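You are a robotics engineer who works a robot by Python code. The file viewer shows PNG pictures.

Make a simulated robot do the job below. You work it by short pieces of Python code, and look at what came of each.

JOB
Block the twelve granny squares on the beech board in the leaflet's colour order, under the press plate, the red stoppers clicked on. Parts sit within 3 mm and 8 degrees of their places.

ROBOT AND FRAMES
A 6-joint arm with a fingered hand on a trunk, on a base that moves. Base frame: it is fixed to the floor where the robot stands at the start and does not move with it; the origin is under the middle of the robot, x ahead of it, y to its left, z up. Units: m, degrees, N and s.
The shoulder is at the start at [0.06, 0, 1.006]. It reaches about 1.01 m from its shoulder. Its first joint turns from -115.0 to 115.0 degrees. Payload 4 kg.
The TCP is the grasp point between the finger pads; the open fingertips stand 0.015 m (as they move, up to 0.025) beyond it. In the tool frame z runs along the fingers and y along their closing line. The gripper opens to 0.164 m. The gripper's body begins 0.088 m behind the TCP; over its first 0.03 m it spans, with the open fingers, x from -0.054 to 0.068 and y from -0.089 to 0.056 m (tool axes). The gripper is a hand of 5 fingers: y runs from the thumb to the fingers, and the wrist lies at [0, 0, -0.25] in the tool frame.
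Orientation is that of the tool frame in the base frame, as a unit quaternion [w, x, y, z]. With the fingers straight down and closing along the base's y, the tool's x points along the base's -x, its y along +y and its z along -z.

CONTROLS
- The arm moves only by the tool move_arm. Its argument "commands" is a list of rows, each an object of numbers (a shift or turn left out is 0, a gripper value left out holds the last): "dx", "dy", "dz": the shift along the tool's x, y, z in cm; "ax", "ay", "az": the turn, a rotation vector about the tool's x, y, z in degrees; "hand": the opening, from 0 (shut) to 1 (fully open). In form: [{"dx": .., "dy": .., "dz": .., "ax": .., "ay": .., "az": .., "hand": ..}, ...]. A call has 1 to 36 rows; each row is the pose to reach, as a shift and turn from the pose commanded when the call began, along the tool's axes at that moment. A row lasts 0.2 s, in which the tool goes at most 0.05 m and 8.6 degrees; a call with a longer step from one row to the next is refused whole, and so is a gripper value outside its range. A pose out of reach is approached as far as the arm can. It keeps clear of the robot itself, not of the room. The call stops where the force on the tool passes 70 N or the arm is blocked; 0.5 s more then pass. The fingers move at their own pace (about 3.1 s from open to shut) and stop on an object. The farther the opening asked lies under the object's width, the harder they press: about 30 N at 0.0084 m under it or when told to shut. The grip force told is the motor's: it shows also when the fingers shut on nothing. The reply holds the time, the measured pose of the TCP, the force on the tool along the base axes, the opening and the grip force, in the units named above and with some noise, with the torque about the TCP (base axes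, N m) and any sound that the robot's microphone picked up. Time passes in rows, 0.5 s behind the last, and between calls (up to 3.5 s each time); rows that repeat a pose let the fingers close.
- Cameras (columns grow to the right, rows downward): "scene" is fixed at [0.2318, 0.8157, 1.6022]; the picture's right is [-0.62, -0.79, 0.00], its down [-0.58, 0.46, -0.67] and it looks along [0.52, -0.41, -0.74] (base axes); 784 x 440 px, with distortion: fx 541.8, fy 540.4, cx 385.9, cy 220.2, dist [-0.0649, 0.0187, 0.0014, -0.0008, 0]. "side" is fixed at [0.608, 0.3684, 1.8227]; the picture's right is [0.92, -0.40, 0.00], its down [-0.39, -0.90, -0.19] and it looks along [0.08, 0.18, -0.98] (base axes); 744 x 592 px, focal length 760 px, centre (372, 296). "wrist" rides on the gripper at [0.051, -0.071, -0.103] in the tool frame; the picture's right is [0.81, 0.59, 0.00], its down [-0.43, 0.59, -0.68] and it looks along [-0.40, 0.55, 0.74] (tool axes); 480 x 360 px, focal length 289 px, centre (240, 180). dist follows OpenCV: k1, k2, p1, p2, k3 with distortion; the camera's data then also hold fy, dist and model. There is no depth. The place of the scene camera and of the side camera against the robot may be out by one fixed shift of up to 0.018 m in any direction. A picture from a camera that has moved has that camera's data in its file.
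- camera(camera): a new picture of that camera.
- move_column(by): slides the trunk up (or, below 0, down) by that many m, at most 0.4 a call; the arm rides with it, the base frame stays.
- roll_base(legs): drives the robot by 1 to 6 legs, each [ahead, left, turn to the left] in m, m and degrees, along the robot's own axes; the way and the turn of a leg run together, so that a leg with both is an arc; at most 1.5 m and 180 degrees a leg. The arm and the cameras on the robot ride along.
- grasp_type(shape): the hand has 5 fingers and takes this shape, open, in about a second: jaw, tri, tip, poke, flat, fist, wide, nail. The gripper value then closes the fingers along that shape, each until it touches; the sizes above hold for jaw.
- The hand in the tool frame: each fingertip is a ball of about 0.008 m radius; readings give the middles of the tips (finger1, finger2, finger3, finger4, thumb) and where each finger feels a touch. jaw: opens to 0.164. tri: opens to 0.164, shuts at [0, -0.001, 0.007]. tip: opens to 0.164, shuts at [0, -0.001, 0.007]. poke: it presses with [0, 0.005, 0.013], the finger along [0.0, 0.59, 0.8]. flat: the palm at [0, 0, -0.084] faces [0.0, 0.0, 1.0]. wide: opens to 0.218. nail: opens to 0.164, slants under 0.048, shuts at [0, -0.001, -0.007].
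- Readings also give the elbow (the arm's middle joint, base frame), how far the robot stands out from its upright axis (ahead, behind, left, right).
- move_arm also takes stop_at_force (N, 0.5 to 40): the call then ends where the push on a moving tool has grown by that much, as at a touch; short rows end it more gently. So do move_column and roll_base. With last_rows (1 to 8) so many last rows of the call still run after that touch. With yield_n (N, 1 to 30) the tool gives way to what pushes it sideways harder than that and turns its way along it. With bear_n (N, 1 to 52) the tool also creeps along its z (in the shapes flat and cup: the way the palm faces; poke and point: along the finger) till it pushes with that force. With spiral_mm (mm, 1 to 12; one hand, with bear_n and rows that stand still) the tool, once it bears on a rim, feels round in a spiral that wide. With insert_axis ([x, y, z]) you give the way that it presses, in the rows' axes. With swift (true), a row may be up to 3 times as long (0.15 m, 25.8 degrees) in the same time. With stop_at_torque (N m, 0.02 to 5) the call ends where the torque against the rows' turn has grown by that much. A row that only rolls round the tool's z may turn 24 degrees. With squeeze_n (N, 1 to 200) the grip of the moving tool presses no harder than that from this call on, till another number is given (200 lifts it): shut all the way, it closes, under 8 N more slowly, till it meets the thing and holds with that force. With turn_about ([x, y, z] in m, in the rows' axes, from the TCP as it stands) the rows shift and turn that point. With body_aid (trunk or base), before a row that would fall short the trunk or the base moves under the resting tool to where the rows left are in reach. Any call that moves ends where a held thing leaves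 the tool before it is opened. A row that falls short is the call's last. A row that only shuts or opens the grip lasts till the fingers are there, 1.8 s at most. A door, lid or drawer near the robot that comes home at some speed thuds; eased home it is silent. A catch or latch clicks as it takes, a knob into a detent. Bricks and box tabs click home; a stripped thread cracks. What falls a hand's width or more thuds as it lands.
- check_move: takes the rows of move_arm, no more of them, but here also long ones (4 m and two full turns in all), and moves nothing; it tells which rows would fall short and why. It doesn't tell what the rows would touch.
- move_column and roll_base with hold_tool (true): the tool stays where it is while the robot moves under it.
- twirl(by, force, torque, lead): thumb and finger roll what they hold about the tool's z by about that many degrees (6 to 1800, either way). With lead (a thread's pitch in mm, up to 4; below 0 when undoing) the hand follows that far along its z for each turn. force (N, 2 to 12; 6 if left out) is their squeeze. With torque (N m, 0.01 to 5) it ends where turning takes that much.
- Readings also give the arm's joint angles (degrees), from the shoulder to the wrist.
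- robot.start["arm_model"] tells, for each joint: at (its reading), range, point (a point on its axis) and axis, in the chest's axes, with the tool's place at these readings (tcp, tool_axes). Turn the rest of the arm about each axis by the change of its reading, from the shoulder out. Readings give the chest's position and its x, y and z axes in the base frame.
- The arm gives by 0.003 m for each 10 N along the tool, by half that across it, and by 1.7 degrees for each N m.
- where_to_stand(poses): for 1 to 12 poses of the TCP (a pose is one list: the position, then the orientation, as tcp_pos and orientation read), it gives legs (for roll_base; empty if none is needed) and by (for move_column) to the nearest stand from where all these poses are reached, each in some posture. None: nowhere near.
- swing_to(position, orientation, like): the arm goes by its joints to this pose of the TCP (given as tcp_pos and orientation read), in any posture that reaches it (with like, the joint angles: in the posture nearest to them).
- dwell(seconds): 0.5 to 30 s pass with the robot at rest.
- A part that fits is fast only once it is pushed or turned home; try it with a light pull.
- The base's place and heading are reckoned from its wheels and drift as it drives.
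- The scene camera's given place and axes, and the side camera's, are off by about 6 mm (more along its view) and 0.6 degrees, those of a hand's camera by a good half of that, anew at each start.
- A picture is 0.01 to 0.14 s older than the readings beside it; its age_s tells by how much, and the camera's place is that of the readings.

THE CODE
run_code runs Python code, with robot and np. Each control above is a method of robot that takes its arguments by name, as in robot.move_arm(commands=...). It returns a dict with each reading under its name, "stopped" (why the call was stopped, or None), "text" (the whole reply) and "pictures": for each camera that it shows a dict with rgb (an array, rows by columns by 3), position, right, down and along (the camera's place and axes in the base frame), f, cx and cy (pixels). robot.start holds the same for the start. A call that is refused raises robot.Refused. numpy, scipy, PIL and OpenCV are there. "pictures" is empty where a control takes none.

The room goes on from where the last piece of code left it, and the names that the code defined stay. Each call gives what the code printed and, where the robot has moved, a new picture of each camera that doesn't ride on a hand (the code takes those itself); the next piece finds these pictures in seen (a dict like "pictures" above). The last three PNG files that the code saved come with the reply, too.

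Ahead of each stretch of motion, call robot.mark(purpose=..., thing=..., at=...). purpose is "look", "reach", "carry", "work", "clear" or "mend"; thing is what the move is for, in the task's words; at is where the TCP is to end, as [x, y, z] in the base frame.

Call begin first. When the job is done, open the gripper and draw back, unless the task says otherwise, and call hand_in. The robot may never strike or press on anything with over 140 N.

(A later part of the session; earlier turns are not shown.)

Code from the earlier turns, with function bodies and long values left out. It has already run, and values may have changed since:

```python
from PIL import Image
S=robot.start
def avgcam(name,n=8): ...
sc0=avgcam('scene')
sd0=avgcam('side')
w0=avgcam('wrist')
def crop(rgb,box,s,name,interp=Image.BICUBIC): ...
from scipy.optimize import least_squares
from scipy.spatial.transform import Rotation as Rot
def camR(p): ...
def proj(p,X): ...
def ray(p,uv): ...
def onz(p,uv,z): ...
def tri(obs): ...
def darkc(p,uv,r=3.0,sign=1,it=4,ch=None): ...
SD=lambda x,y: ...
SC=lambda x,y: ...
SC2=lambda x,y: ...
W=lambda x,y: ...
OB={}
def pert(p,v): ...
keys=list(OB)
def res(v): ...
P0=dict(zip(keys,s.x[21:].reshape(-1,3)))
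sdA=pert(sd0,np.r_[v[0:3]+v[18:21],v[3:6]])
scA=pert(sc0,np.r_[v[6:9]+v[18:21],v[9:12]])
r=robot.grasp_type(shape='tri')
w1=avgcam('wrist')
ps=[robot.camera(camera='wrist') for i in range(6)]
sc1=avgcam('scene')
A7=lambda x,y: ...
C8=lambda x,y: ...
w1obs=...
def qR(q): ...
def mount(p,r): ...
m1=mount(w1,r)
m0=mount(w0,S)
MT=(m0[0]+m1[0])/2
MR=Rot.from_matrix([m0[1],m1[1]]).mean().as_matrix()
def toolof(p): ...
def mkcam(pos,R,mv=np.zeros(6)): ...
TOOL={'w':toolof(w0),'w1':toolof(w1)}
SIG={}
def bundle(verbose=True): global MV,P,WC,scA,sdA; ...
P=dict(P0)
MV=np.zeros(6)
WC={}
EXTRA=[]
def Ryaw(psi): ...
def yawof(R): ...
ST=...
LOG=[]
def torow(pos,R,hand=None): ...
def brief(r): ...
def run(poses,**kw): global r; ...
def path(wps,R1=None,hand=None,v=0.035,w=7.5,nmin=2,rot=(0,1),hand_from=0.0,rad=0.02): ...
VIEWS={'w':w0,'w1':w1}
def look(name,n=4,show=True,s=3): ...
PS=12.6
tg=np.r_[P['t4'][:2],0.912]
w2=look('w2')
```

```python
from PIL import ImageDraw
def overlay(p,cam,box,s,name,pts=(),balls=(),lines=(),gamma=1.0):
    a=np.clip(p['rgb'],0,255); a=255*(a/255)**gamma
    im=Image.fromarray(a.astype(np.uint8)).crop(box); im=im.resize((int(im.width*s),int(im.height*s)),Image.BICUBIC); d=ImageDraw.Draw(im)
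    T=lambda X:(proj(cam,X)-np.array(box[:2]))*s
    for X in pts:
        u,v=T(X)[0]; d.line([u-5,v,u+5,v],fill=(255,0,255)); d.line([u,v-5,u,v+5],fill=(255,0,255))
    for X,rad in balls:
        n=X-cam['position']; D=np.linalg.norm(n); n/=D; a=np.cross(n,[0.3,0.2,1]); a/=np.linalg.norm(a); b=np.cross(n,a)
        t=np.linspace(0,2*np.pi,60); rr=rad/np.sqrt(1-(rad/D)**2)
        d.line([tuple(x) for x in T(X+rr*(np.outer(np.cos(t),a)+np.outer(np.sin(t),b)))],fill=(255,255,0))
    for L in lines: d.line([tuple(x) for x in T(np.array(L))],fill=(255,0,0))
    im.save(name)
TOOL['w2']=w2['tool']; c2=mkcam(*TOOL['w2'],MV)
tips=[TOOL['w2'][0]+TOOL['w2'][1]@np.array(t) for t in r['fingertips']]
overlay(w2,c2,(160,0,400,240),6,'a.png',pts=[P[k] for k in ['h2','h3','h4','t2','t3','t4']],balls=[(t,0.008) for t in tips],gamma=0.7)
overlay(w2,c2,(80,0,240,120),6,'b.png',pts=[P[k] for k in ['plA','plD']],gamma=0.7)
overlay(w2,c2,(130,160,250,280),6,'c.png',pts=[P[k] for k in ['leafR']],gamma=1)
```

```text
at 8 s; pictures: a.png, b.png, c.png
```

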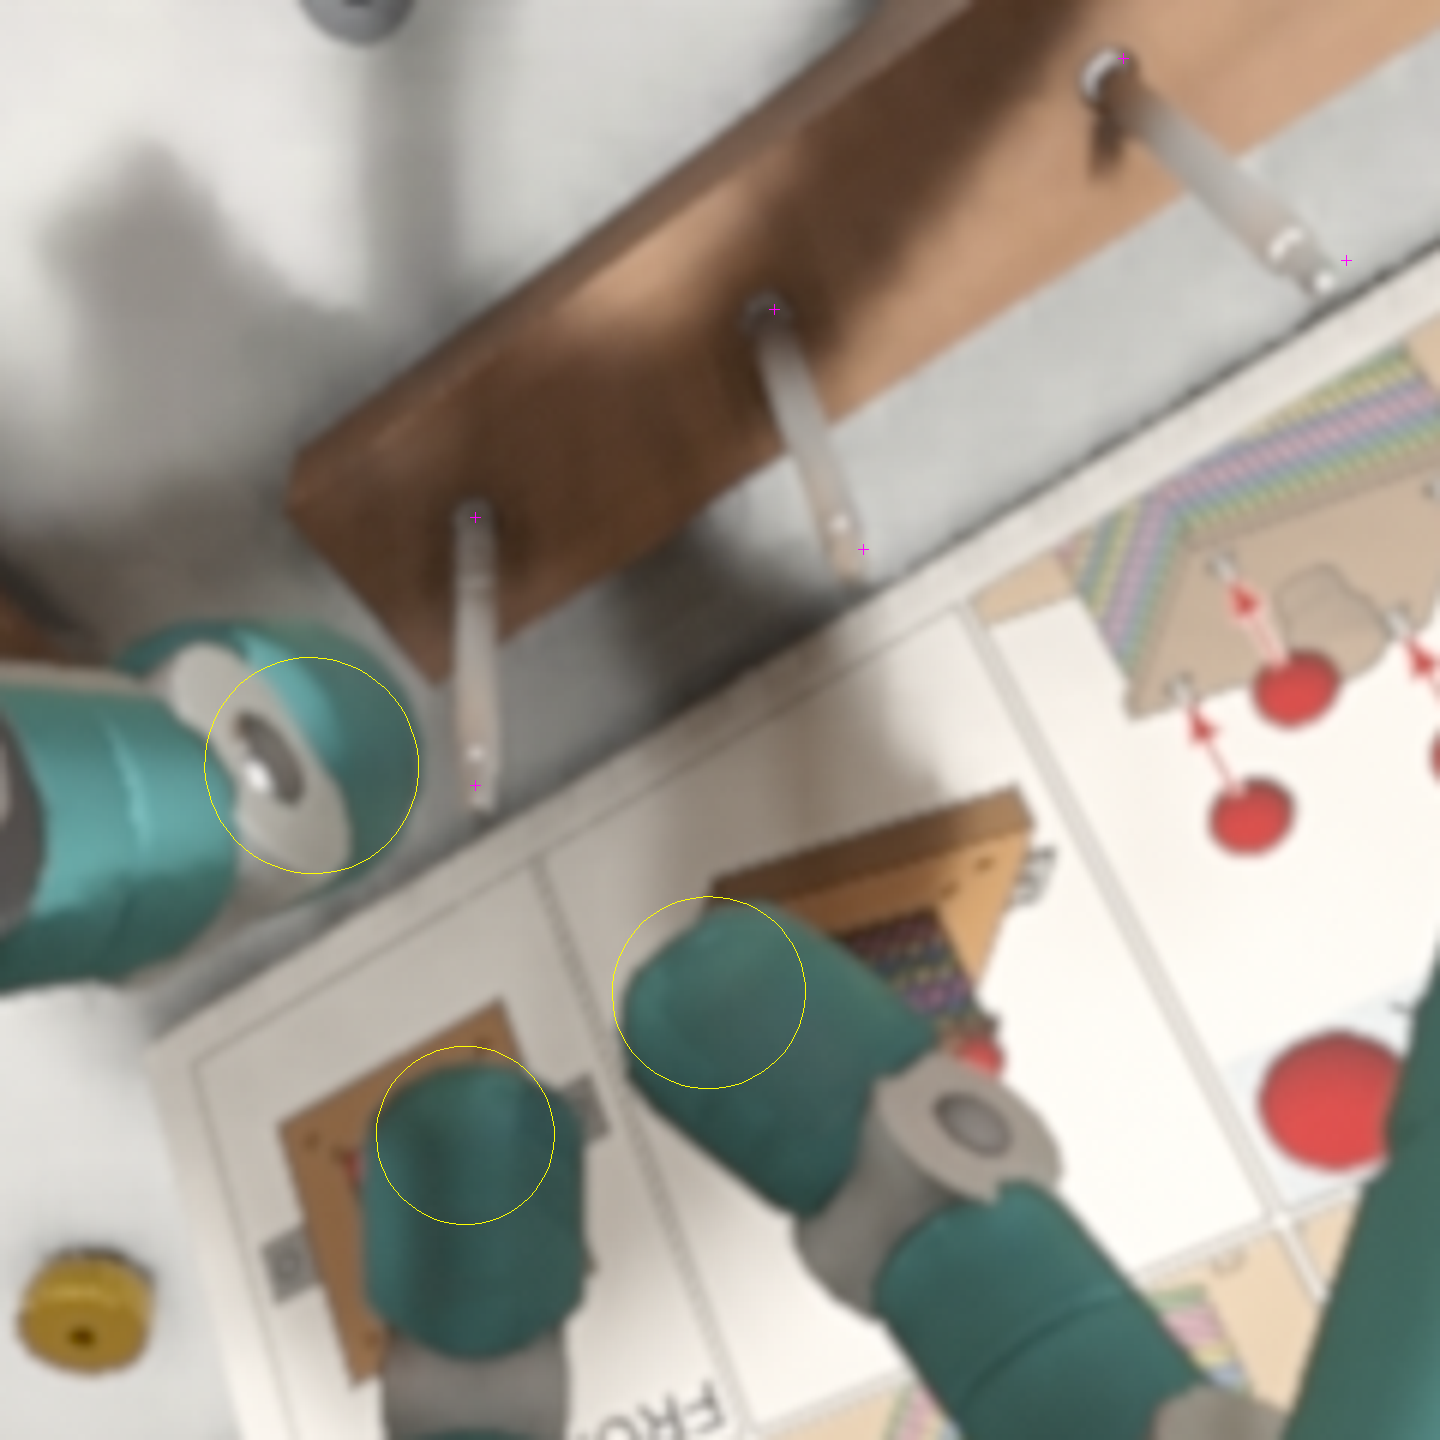

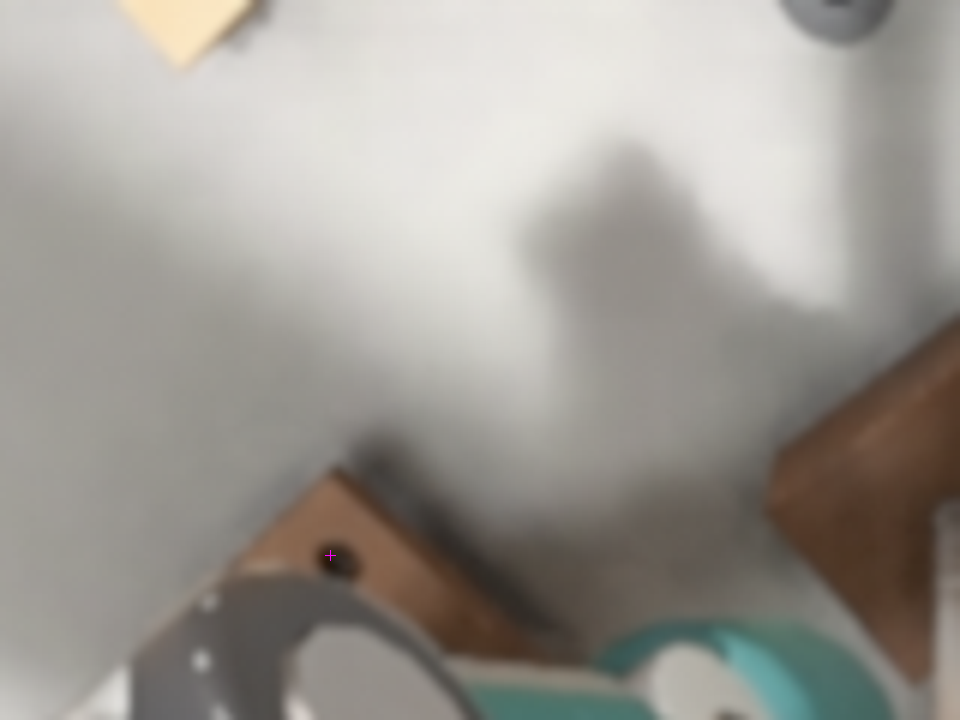

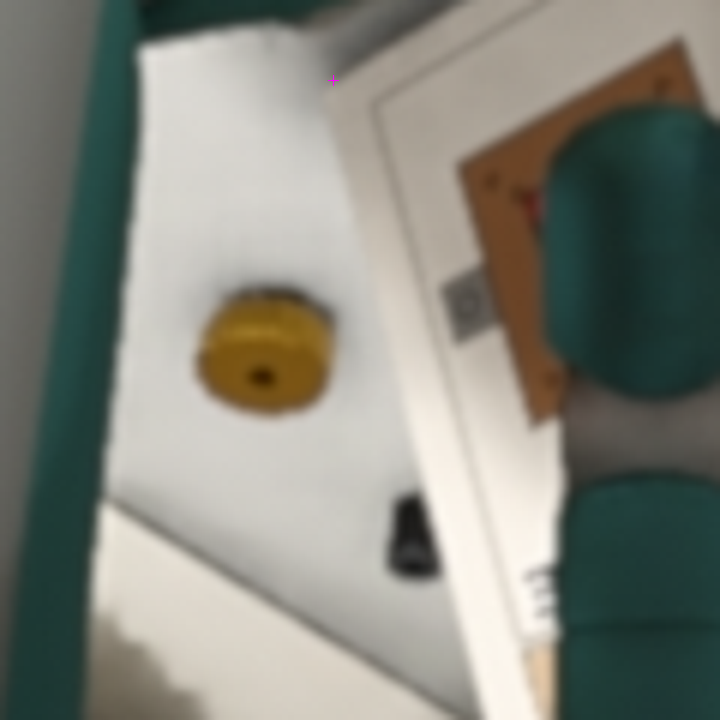

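```python
A6=lambda x,y:np.array([160+x/6,y/6])
for k,u in dict(h2=A6(1112,78),h3=A6(766,318),h4=A6(474,521),t2=A6(1326,286),t3=A6(853,576),t4=A6(481,806),plD=np.array([80+336/6,560/6]),leafR=np.array([130+325/6,160+84/6])).items(): OB[k]['w2']=u
for k in ['h2','h3','h4','t2','t3','t4']: SIG[(k,'w2')]=0.8
OB['cornB']=dict(w2=np.array([80+182/6,71/6]),sd=SD(963,1042),sc=SC(992,287))
OB['cornA']=dict(w1=C8(1043,184),sd=SD(761,785),sc=SC(797,459))
OB['gear2']=dict(w2=np.array([130+262/6,160+376/6]),sd=darkc(sd0,(665.3,346.5),2.0),sc=SC2(174,561))
bundle()
for k in ['A1','B1','C1','D1','h1','h2','h3','h4','t1','t2','t3','t4','gA','ball1','tabcorner']: print(k,np.round(P[k],4))
c2=WC['w2']
overlay(w2,c2,(160,0,400,240),6,'a.png',pts=[P[k] for k in ['h2','h3','h4','t2','t3','t4']],balls=[(t,0.008) for t in tips],gamma=0.7)
```

```text
cost 40.3 n 410 mount mm [-0.23 -1.77 -0.4 ] +- [0.9  0.97 1.98] deg [-0.21  0.03  0.03] odo [-0.0036 -0.0044  0.0005]
view err {'w': [-0.02, -0.03, -0.05, -0.02, 0.03, 0.01], 'w1': [0.11, -0.01, -0.02, 0.01, 0.0, -0.03], 'w2': [-0.07, 0.05, 0.1, -0.02, -0.05, 0.03]}
sd rms 0.22 []
sc rms 0.2 []
w rms 0.3 [('tab1', [-1.8, -0.2])]
w1 rms 0.23 []
w2 rms 0.39 []
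A1 [0.7652 0.4748 0.8228]
B1 [0.7744 0.4344 0.8228]
C1 [0.7339 0.4252 0.8228]
D1 [0.7247 0.4657 0.8228]
h1 [0.8628 0.5773 0.8222]
h2 [0.8714 0.5383 0.8235]
h3 [0.8804 0.5    0.8233]
h4 [0.8892 0.4612 0.822 ]
t1 [0.8626 0.5767 0.8822]
t2 [0.8718 0.5381 0.8824]
t3 [0.8801 0.4997 0.8821]
t4 [0.8888 0.4615 0.8812]
gA [0.6893 0.6601 0.8279]
ball1 [0.8222 0.7751 0.8125]
tabcorner [0.5904 0.7781 0.8024]
at 8 s; pictures: a.png
```

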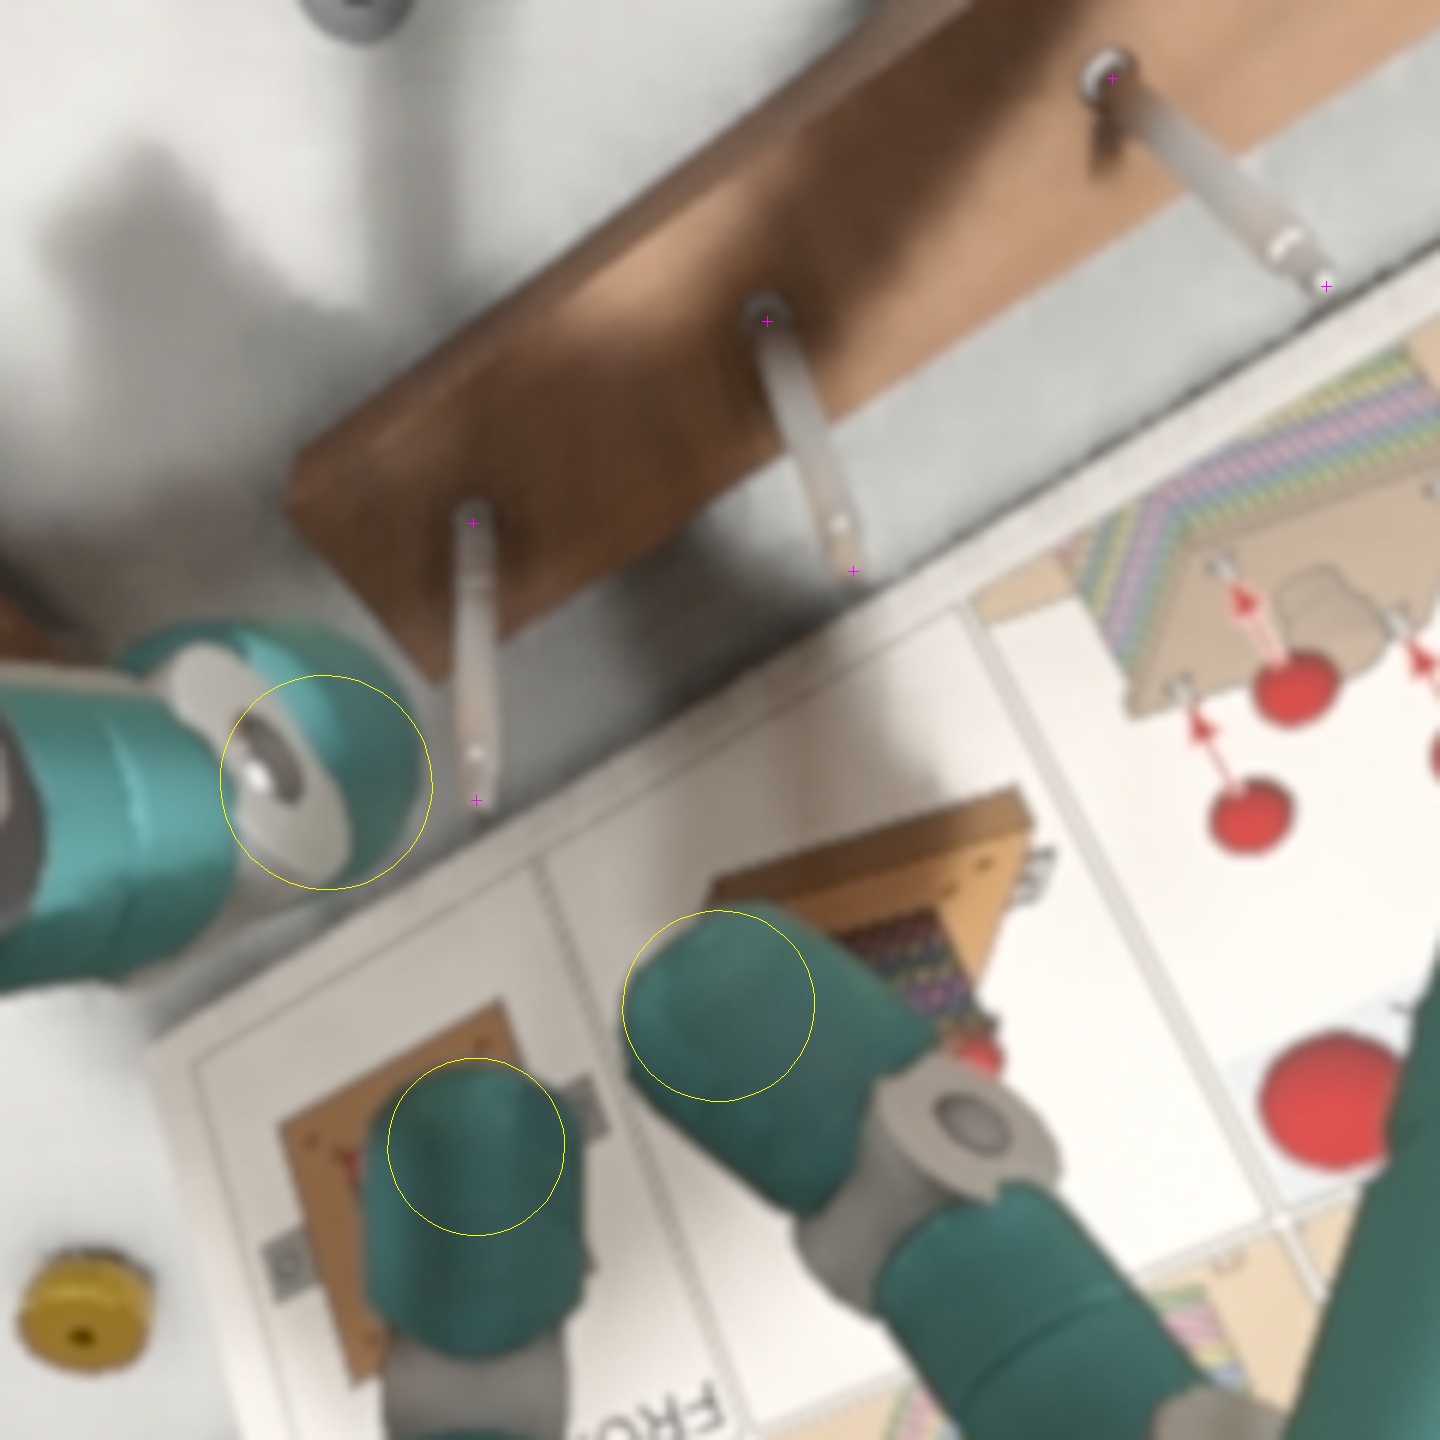

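```python
OFF=w2['tool'][0]-ST['pos']
pin4=(P['h4']+P['t4'])/2
tg=np.r_[pin4[:2],0.875]-OFF
robot.mark(purpose='reach',thing='first pin',at=tg.tolist())
run(path([tg+[0,0,0.015],tg],hand=0.08,nmin=4))
print(r['fingertips'])
w3=look('w3',show=False)
c3=mkcam(*w3['tool'],MV); tips=[w3['tool'][0]+w3['tool'][1]@np.array(t) for t in r['fingertips']]
overlay(w3,c3,(160,0,400,240),6,'a.png',pts=[P[k] for k in ['h2','h3','h4','t2','t3','t4']],balls=[(t,0.008) for t in tips],gamma=0.7)
```

```text
t 9.4 pos [0.8884, 0.4605, 0.8755] err [-0.2 -1.2  1. ] [ 0.07  0.09 -0.01] F [-0.2, 0.0, 0.6] T [-0.01, 0.02, -0.03] w 0.0139 ff 0.1 stop None
   > joints allow a turn about the tool's z of: [160.0, -180.0]
[[0.1117, -0.0355, -0.0101], [0.0068, 0.0103, 0.0048], [-0.007, 0.0095, 0.0054], [-0.1124, -0.0361, -0.0104], [-0.0001, -0.0116, 0.0046]]
w3 cam-derived tool - cmd mm [ 0.1  -2.13  0.34] deg [-0.06 -0.04 -0.08]
at 9 s; pictures: scene, side, a.png
```

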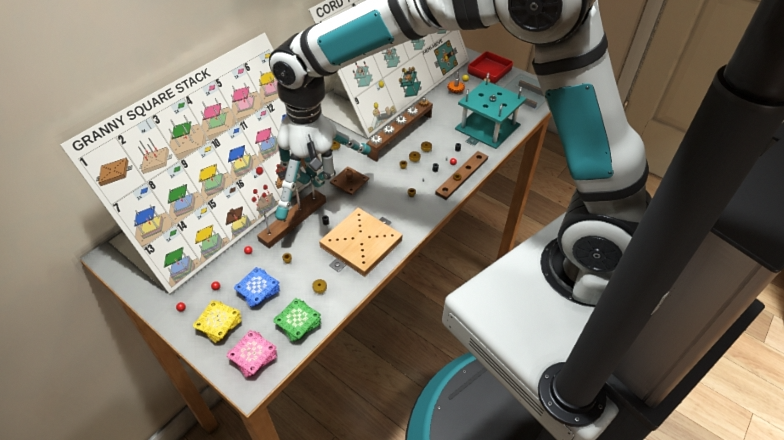

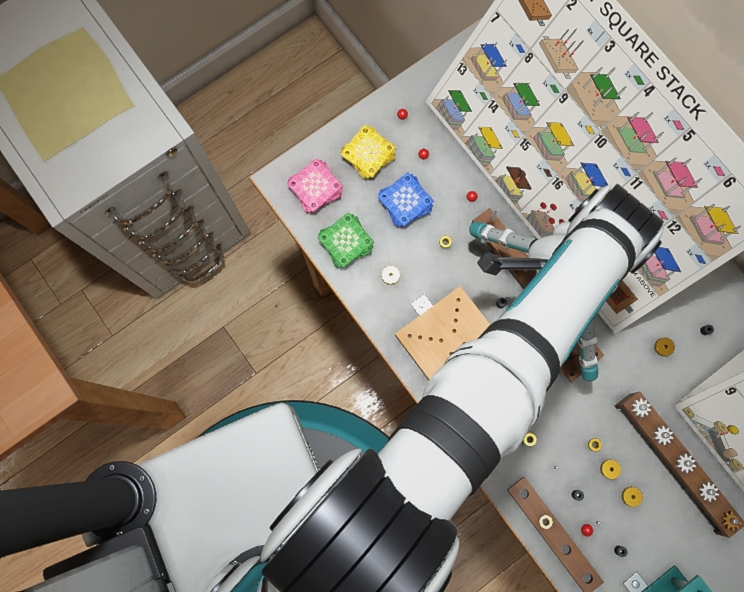

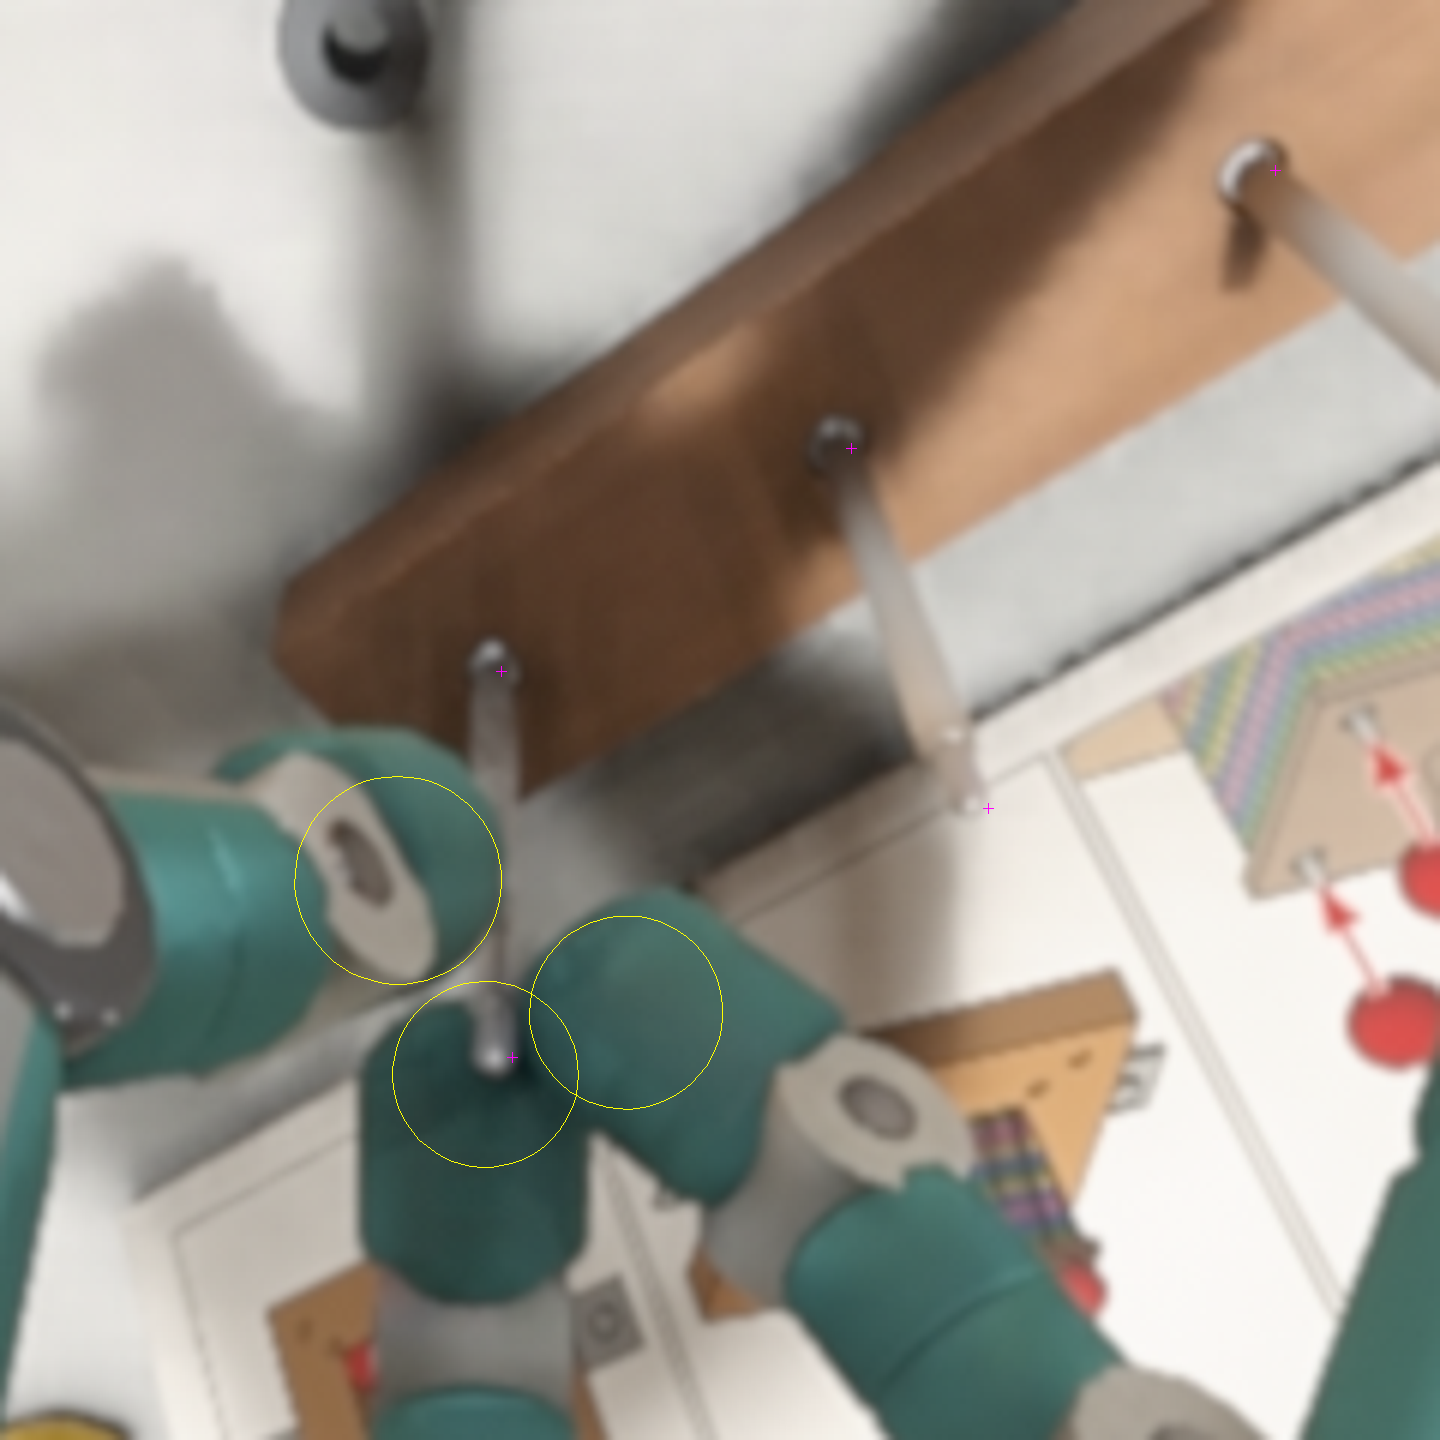

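```python
def edge_mid(p,y,x0,x1):
    g=p['rgb'][y-1:y+2].mean(0).mean(1); d=np.diff(g); xs=np.arange(1,480)
    out=[]
    for xc,sg in((x0,-1),(x1,1)):
        m=np.abs(xs-xc)<4; w=np.clip(d[m]*sg,0,None)**2; out.append((w*xs[m]).sum()/w.sum())
    return out,np.mean(out)
for p,y,x0,x1 in [(w1,265,225,253),(w1,300,224,255),(w1,340,221,258),(w0,300,224,255),(w2,250,223,255),(w2,275,223,256),(w2,325,220,259),(w2,345,219,260),(w3,200,220,258)]: print(y,edge_mid(p,y,x0,x1))
TOOL['w3']=w3['tool']
for k,u in dict(h2=A6(1257,178),h3=A6(838,446),h4=A6(493,668),t3=A6(964,806),t4=A6(494,1060)).items(): OB[k]['w3']=u; SIG[(k,'w3')]=0.7
f3=np.array([-np.sin(np.radians(36)),np.cos(np.radians(36)),0])
def finger_line(cs,mv,X):
    c=mkcam(np.zeros(3),np.eye(3),mv)
    pts=np.array([f3*0.09+[0,0,0.0],f3*0.03+[0,0,-0.01],f3*0.05+[0,0,-0.06]])
    return (proj(c,pts)[:,0]-239.0)/0.3
EXTRA=[finger_line]
bundle()
for k in ['A1','B1','C1','D1','h1','h2','h3','h4','t1','t2','t3','t4']: print(k,np.round(P[k],4))
def tool_from_cam(c,mv=None):
    mv=MV if mv is None else mv
    R=camR(c)@MR.T@Rot.from_rotvec(mv[3:]).as_matrix().T; return c['position']-R@(MT+mv[:3]),R
for n in('w2','w3'): print(n,np.round((tool_from_cam(WC[n])[0]-VIEWS[n]['st']['pos'])*1e3,2))
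tp,tR=tool_from_cam(WC['w3']); print('pin in tool',np.round(tR.T@(P['t4']-tp)*1e3,2),np.round(tR.T@(P['h4']-tp)*1e3,2))
```

```text
265 ([np.float64(224.72595715159702), np.float64(253.67915192107566)], np.float64(239.20255453633632))
300 ([np.float64(224.69138116568067), np.float64(256.26513908734455)], np.float64(240.47826012651262))
340 ([np.float64(221.36100281192523), np.float64(257.65407017739096)], np.float64(239.5075364946581))
300 ([np.float64(224.782197877611), np.float64(253.47456928275213)], np.float64(239.12838358018155))
250 ([np.float64(222.77463497609187), np.float64(255.5493045686704)], np.float64(239.16196977238116))
275 ([np.float64(222.42681093029776), np.float64(256.3076376911944)], np.float64(239.36722431074605))
325 ([np.float64(218.62098636486826), np.float64(259.63974040658326)], np.float64(239.13036338572576))
345 ([np.float64(217.41632091435054), np.float64(260.8778145829808)], np.float64(239.14706774866568))
200 ([np.float64(219.51988388889836), np.float64(258.362844680716)], np.float64(238.9413642848072))
cost 43.7 n 429 mount mm [ 0.97 -1.49 -0.36] +- [0.53 0.76 1.98] deg [-0.16 -0.06 -0.05] odo [-0.004  -0.0052  0.0001]
view err {'w': [-0.03, -0.03, -0.09, -0.02, 0.05, 0.01], 'w1': [0.3, 0.01, 0.06, 0.02, -0.02, -0.04], 'w2': [-0.26, -0.48, -0.08, -0.03, -0.05, 0.03], 'w3': [0.01, 0.53, 0.14, -0.0, 0.0, 0.0]}
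sd rms 0.22 []
sc rms 0.2 []
w rms 0.3 [('tab1', [-1.8, -0.2])]
w1 rms 0.24 []
w2 rms 0.43 []
w3 rms 0.25 []
A1 [0.7649 0.4749 0.822 ]
B1 [0.7741 0.4345 0.822 ]
C1 [0.7335 0.4252 0.822 ]
D1 [0.7243 0.4657 0.822 ]
h1 [0.8626 0.5778 0.8213]
h2 [0.8714 0.5387 0.8226]
h3 [0.8803 0.5004 0.8222]
h4 [0.8894 0.4617 0.8207]
t1 [0.8623 0.5773 0.8816]
t2 [0.8715 0.5387 0.882 ]
t3 [0.8801 0.5001 0.8812]
t4 [0.8886 0.4618 0.8811]
w2 [ 0.13 -0.77  0.38]
w3 [ 0.1  -1.6   0.48]
pin in tool [ 1.77  0.23 -6.1 ] [ 1.49  0.99 54.35]
at 9 s; pictures: none, as the robot has not moved
```

```python
tg=ST['pos']+ST['R']@np.array([0.0014,0.0003,0])
robot.mark(purpose='reach',thing='first pin',at=tg.tolist())
run([(tg,ST['R'],None),(tg,ST['R'],0.0),(tg,ST['R'],0.0),(tg,ST['R'],0.0)],squeeze_n=20)
print(r['fingertips'])
w4=look('w4',show=False)
c4=mkcam(*w4['tool'],MV); tips=[w4['tool'][0]+w4['tool'][1]@np.array(t) for t in r['fingertips']]
overlay(w4,c4,(160,0,400,240),6,'a.png',pts=[P[k] for k in ['h2','h3','h4','t2','t3','t4']],balls=[(t,0.008) for t in tips],gamma=0.7)
```

```text
t 11.5 pos [0.8876, 0.4634, 0.8753] err [-1.   0.3  0.8] [ 0.09 -0.07 -0.01] F [-0.5, -0.5, -0.1] T [0.01, 0.0, 0.01] w 0.0007 ff 19.9 stop None
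   > mean force: [0.2, -0.03, -0.18]
   > touch: [-, [0.0017, 0.0022, 0.006], [-0.0023, 0.002, 0.007], -, [-0.001, -0.0013, 0.0049]]
   > joints allow a turn about the tool's z of: [160.0, -180.0]
[[0.0939, -0.0311, 0.003], [0.0048, 0.0048, 0.0061], [-0.0055, 0.006, 0.0066], [-0.0937, -0.0305, 0.0028], [0.0004, -0.0063, 0.0051]]
w4 cam-derived tool - cmd mm [ 0.23 -1.22  0.67] deg [-0.06 -0.06 -0.11]
at 11 s; pictures: scene, side, a.png
```

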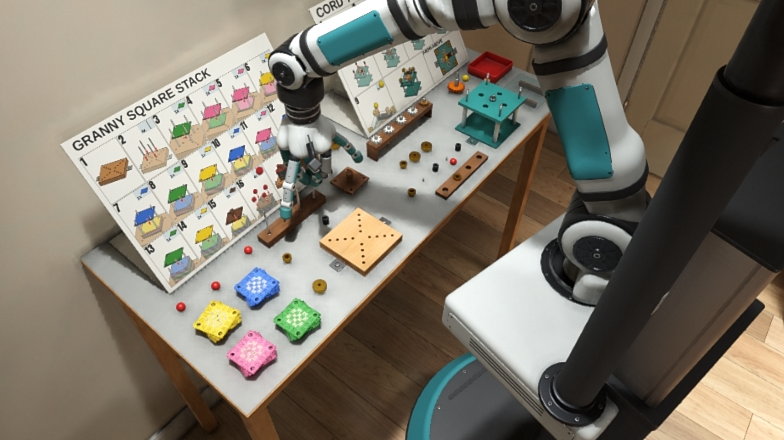

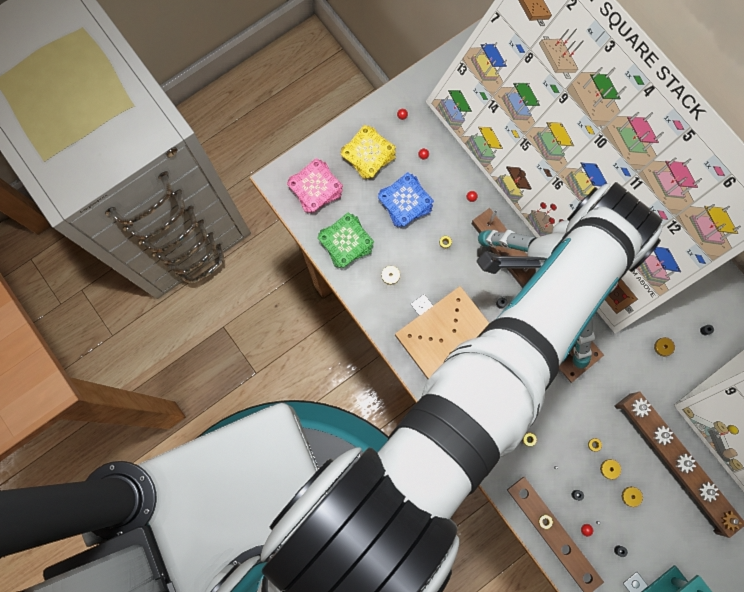

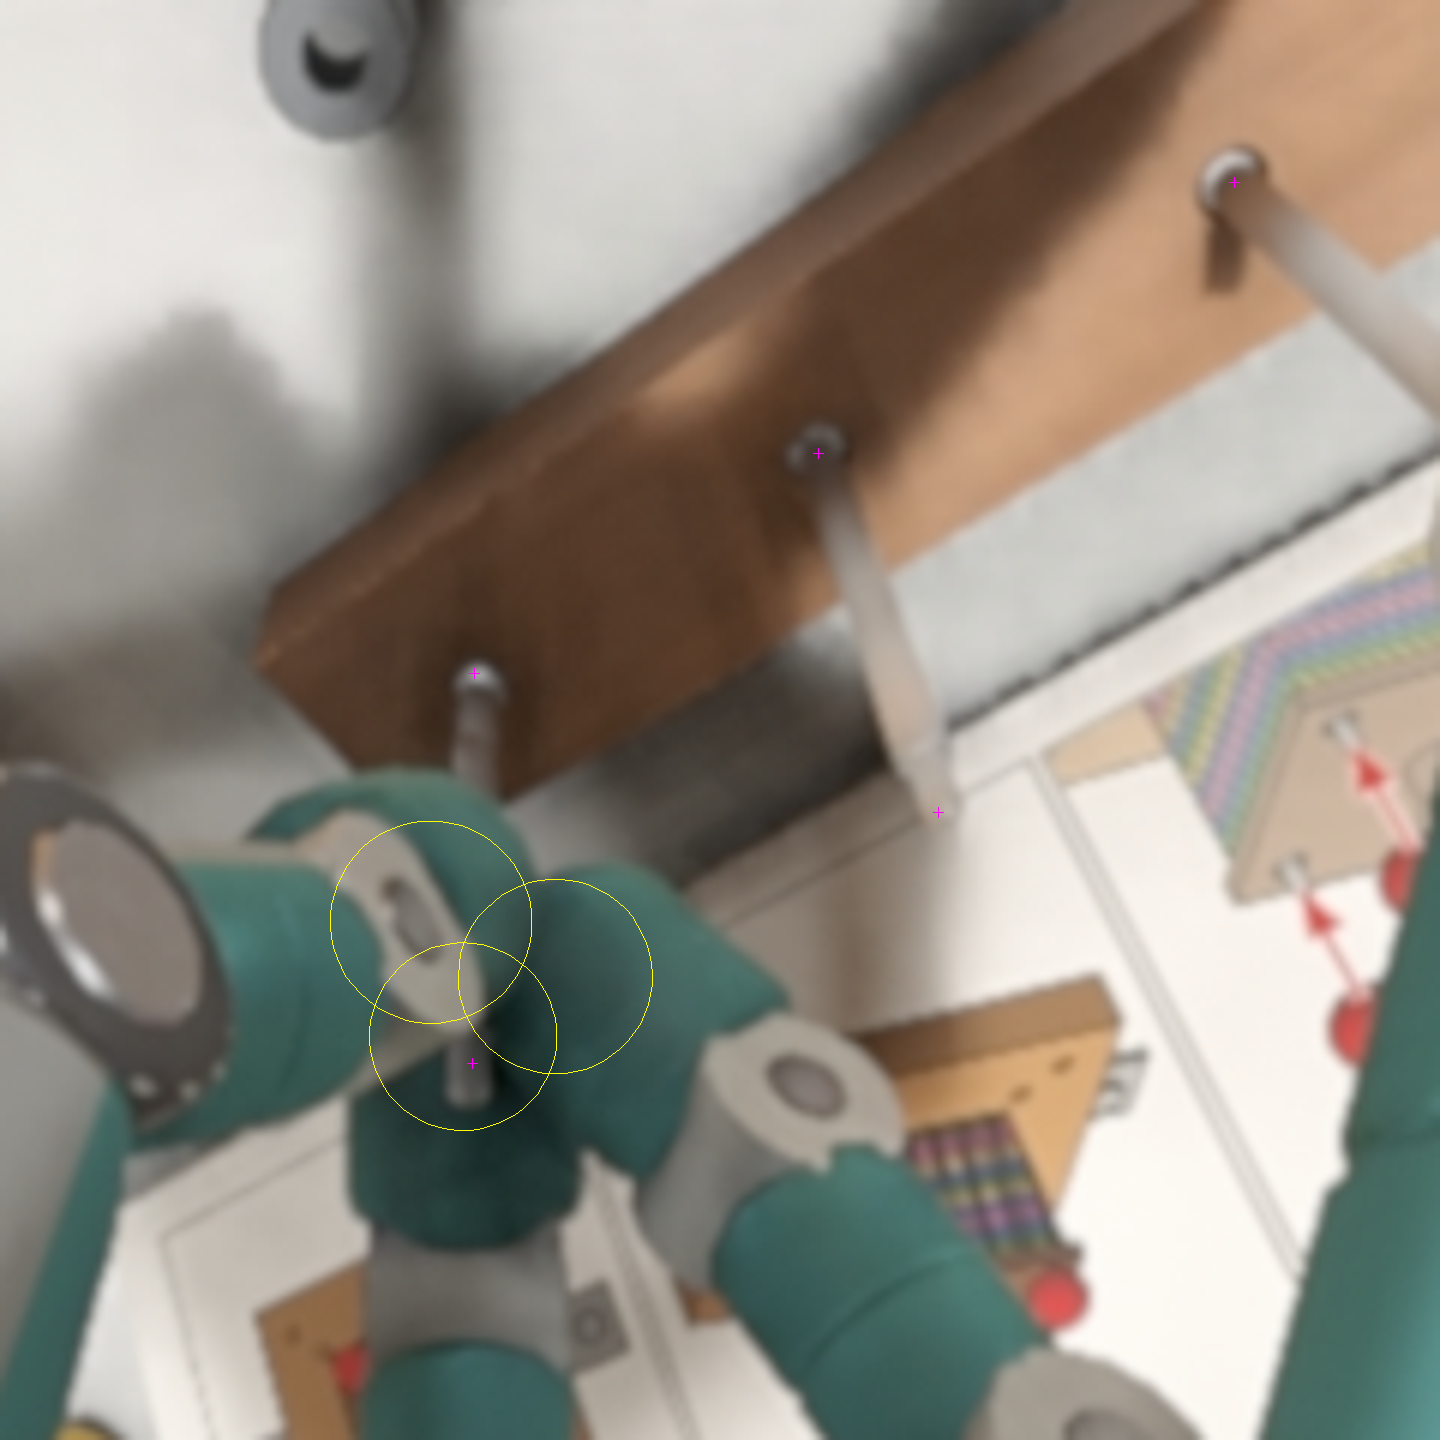

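```python
OFF=np.array([0.0001,-0.0010,0.0005])
p0=ST['pos'].copy(); tg=np.r_[P['C1'][:2],0.902]-OFF
robot.mark(purpose='carry',thing='first pin',at=tg.tolist())
def seq(*parts):
    """chain path pieces; each part is a function of the current end state"""
    save=dict(ST); out=[]
    for f in parts:
        ps=f(); out+=ps; ST['pos']=np.array(ps[-1][0]); ST['R']=ps[-1][1]
    ST.update(save); return out
def line(dzs,hand=None): return [(ST['pos']+[0,0,d],ST['R'],hand) for d in dzs]
run(seq(lambda:line([0.004,0.011,0.020,0.029]),lambda:path([p0+[0,0,0.04],tg+[0,0,0.012],tg],v=0.03,rad=0.015)))
print(r['fingertips'])
w5=look('w5',show=False)
c5=mkcam(*w5['tool'],MV)
overlay(w5,c5,(160,0,400,240),6,'a.png',pts=[P[k] for k in keys[:16]],gamma=1)
sc=avgcam('scene'); crop(sc['rgb'],(310,170,410,280),10,'b.png')
```

```text
t 14.4 pos [0.731, 0.425, 0.9019] err [-2.4 -1.2  0.4] [ 0.09 -0.07 -0.01] F [-0.2, -0.6, 0.1] T [-0.04, 0.04, 0.01] w 0.0007 ff 20.0 stop None
   > touch: [-, [0.0013, 0.0019, 0.006], [-0.002, 0.002, 0.0069], -, [-0.0012, -0.0014, 0.0044]]
   > joints allow a turn about the tool's z of: [150.0, -190.0]
[[0.0885, -0.0287, 0.0057], [0.0048, 0.0048, 0.0061], [-0.0057, 0.0057, 0.0061], [-0.0887, -0.0291, 0.0046], [0.0004, -0.0063, 0.0051]]
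w5 cam-derived tool - cmd mm [-1.16 -1.57  0.92] deg [ 0.05 -0.04 -0.02]
at 14 s; pictures: scene, side, a.png, b.png
```

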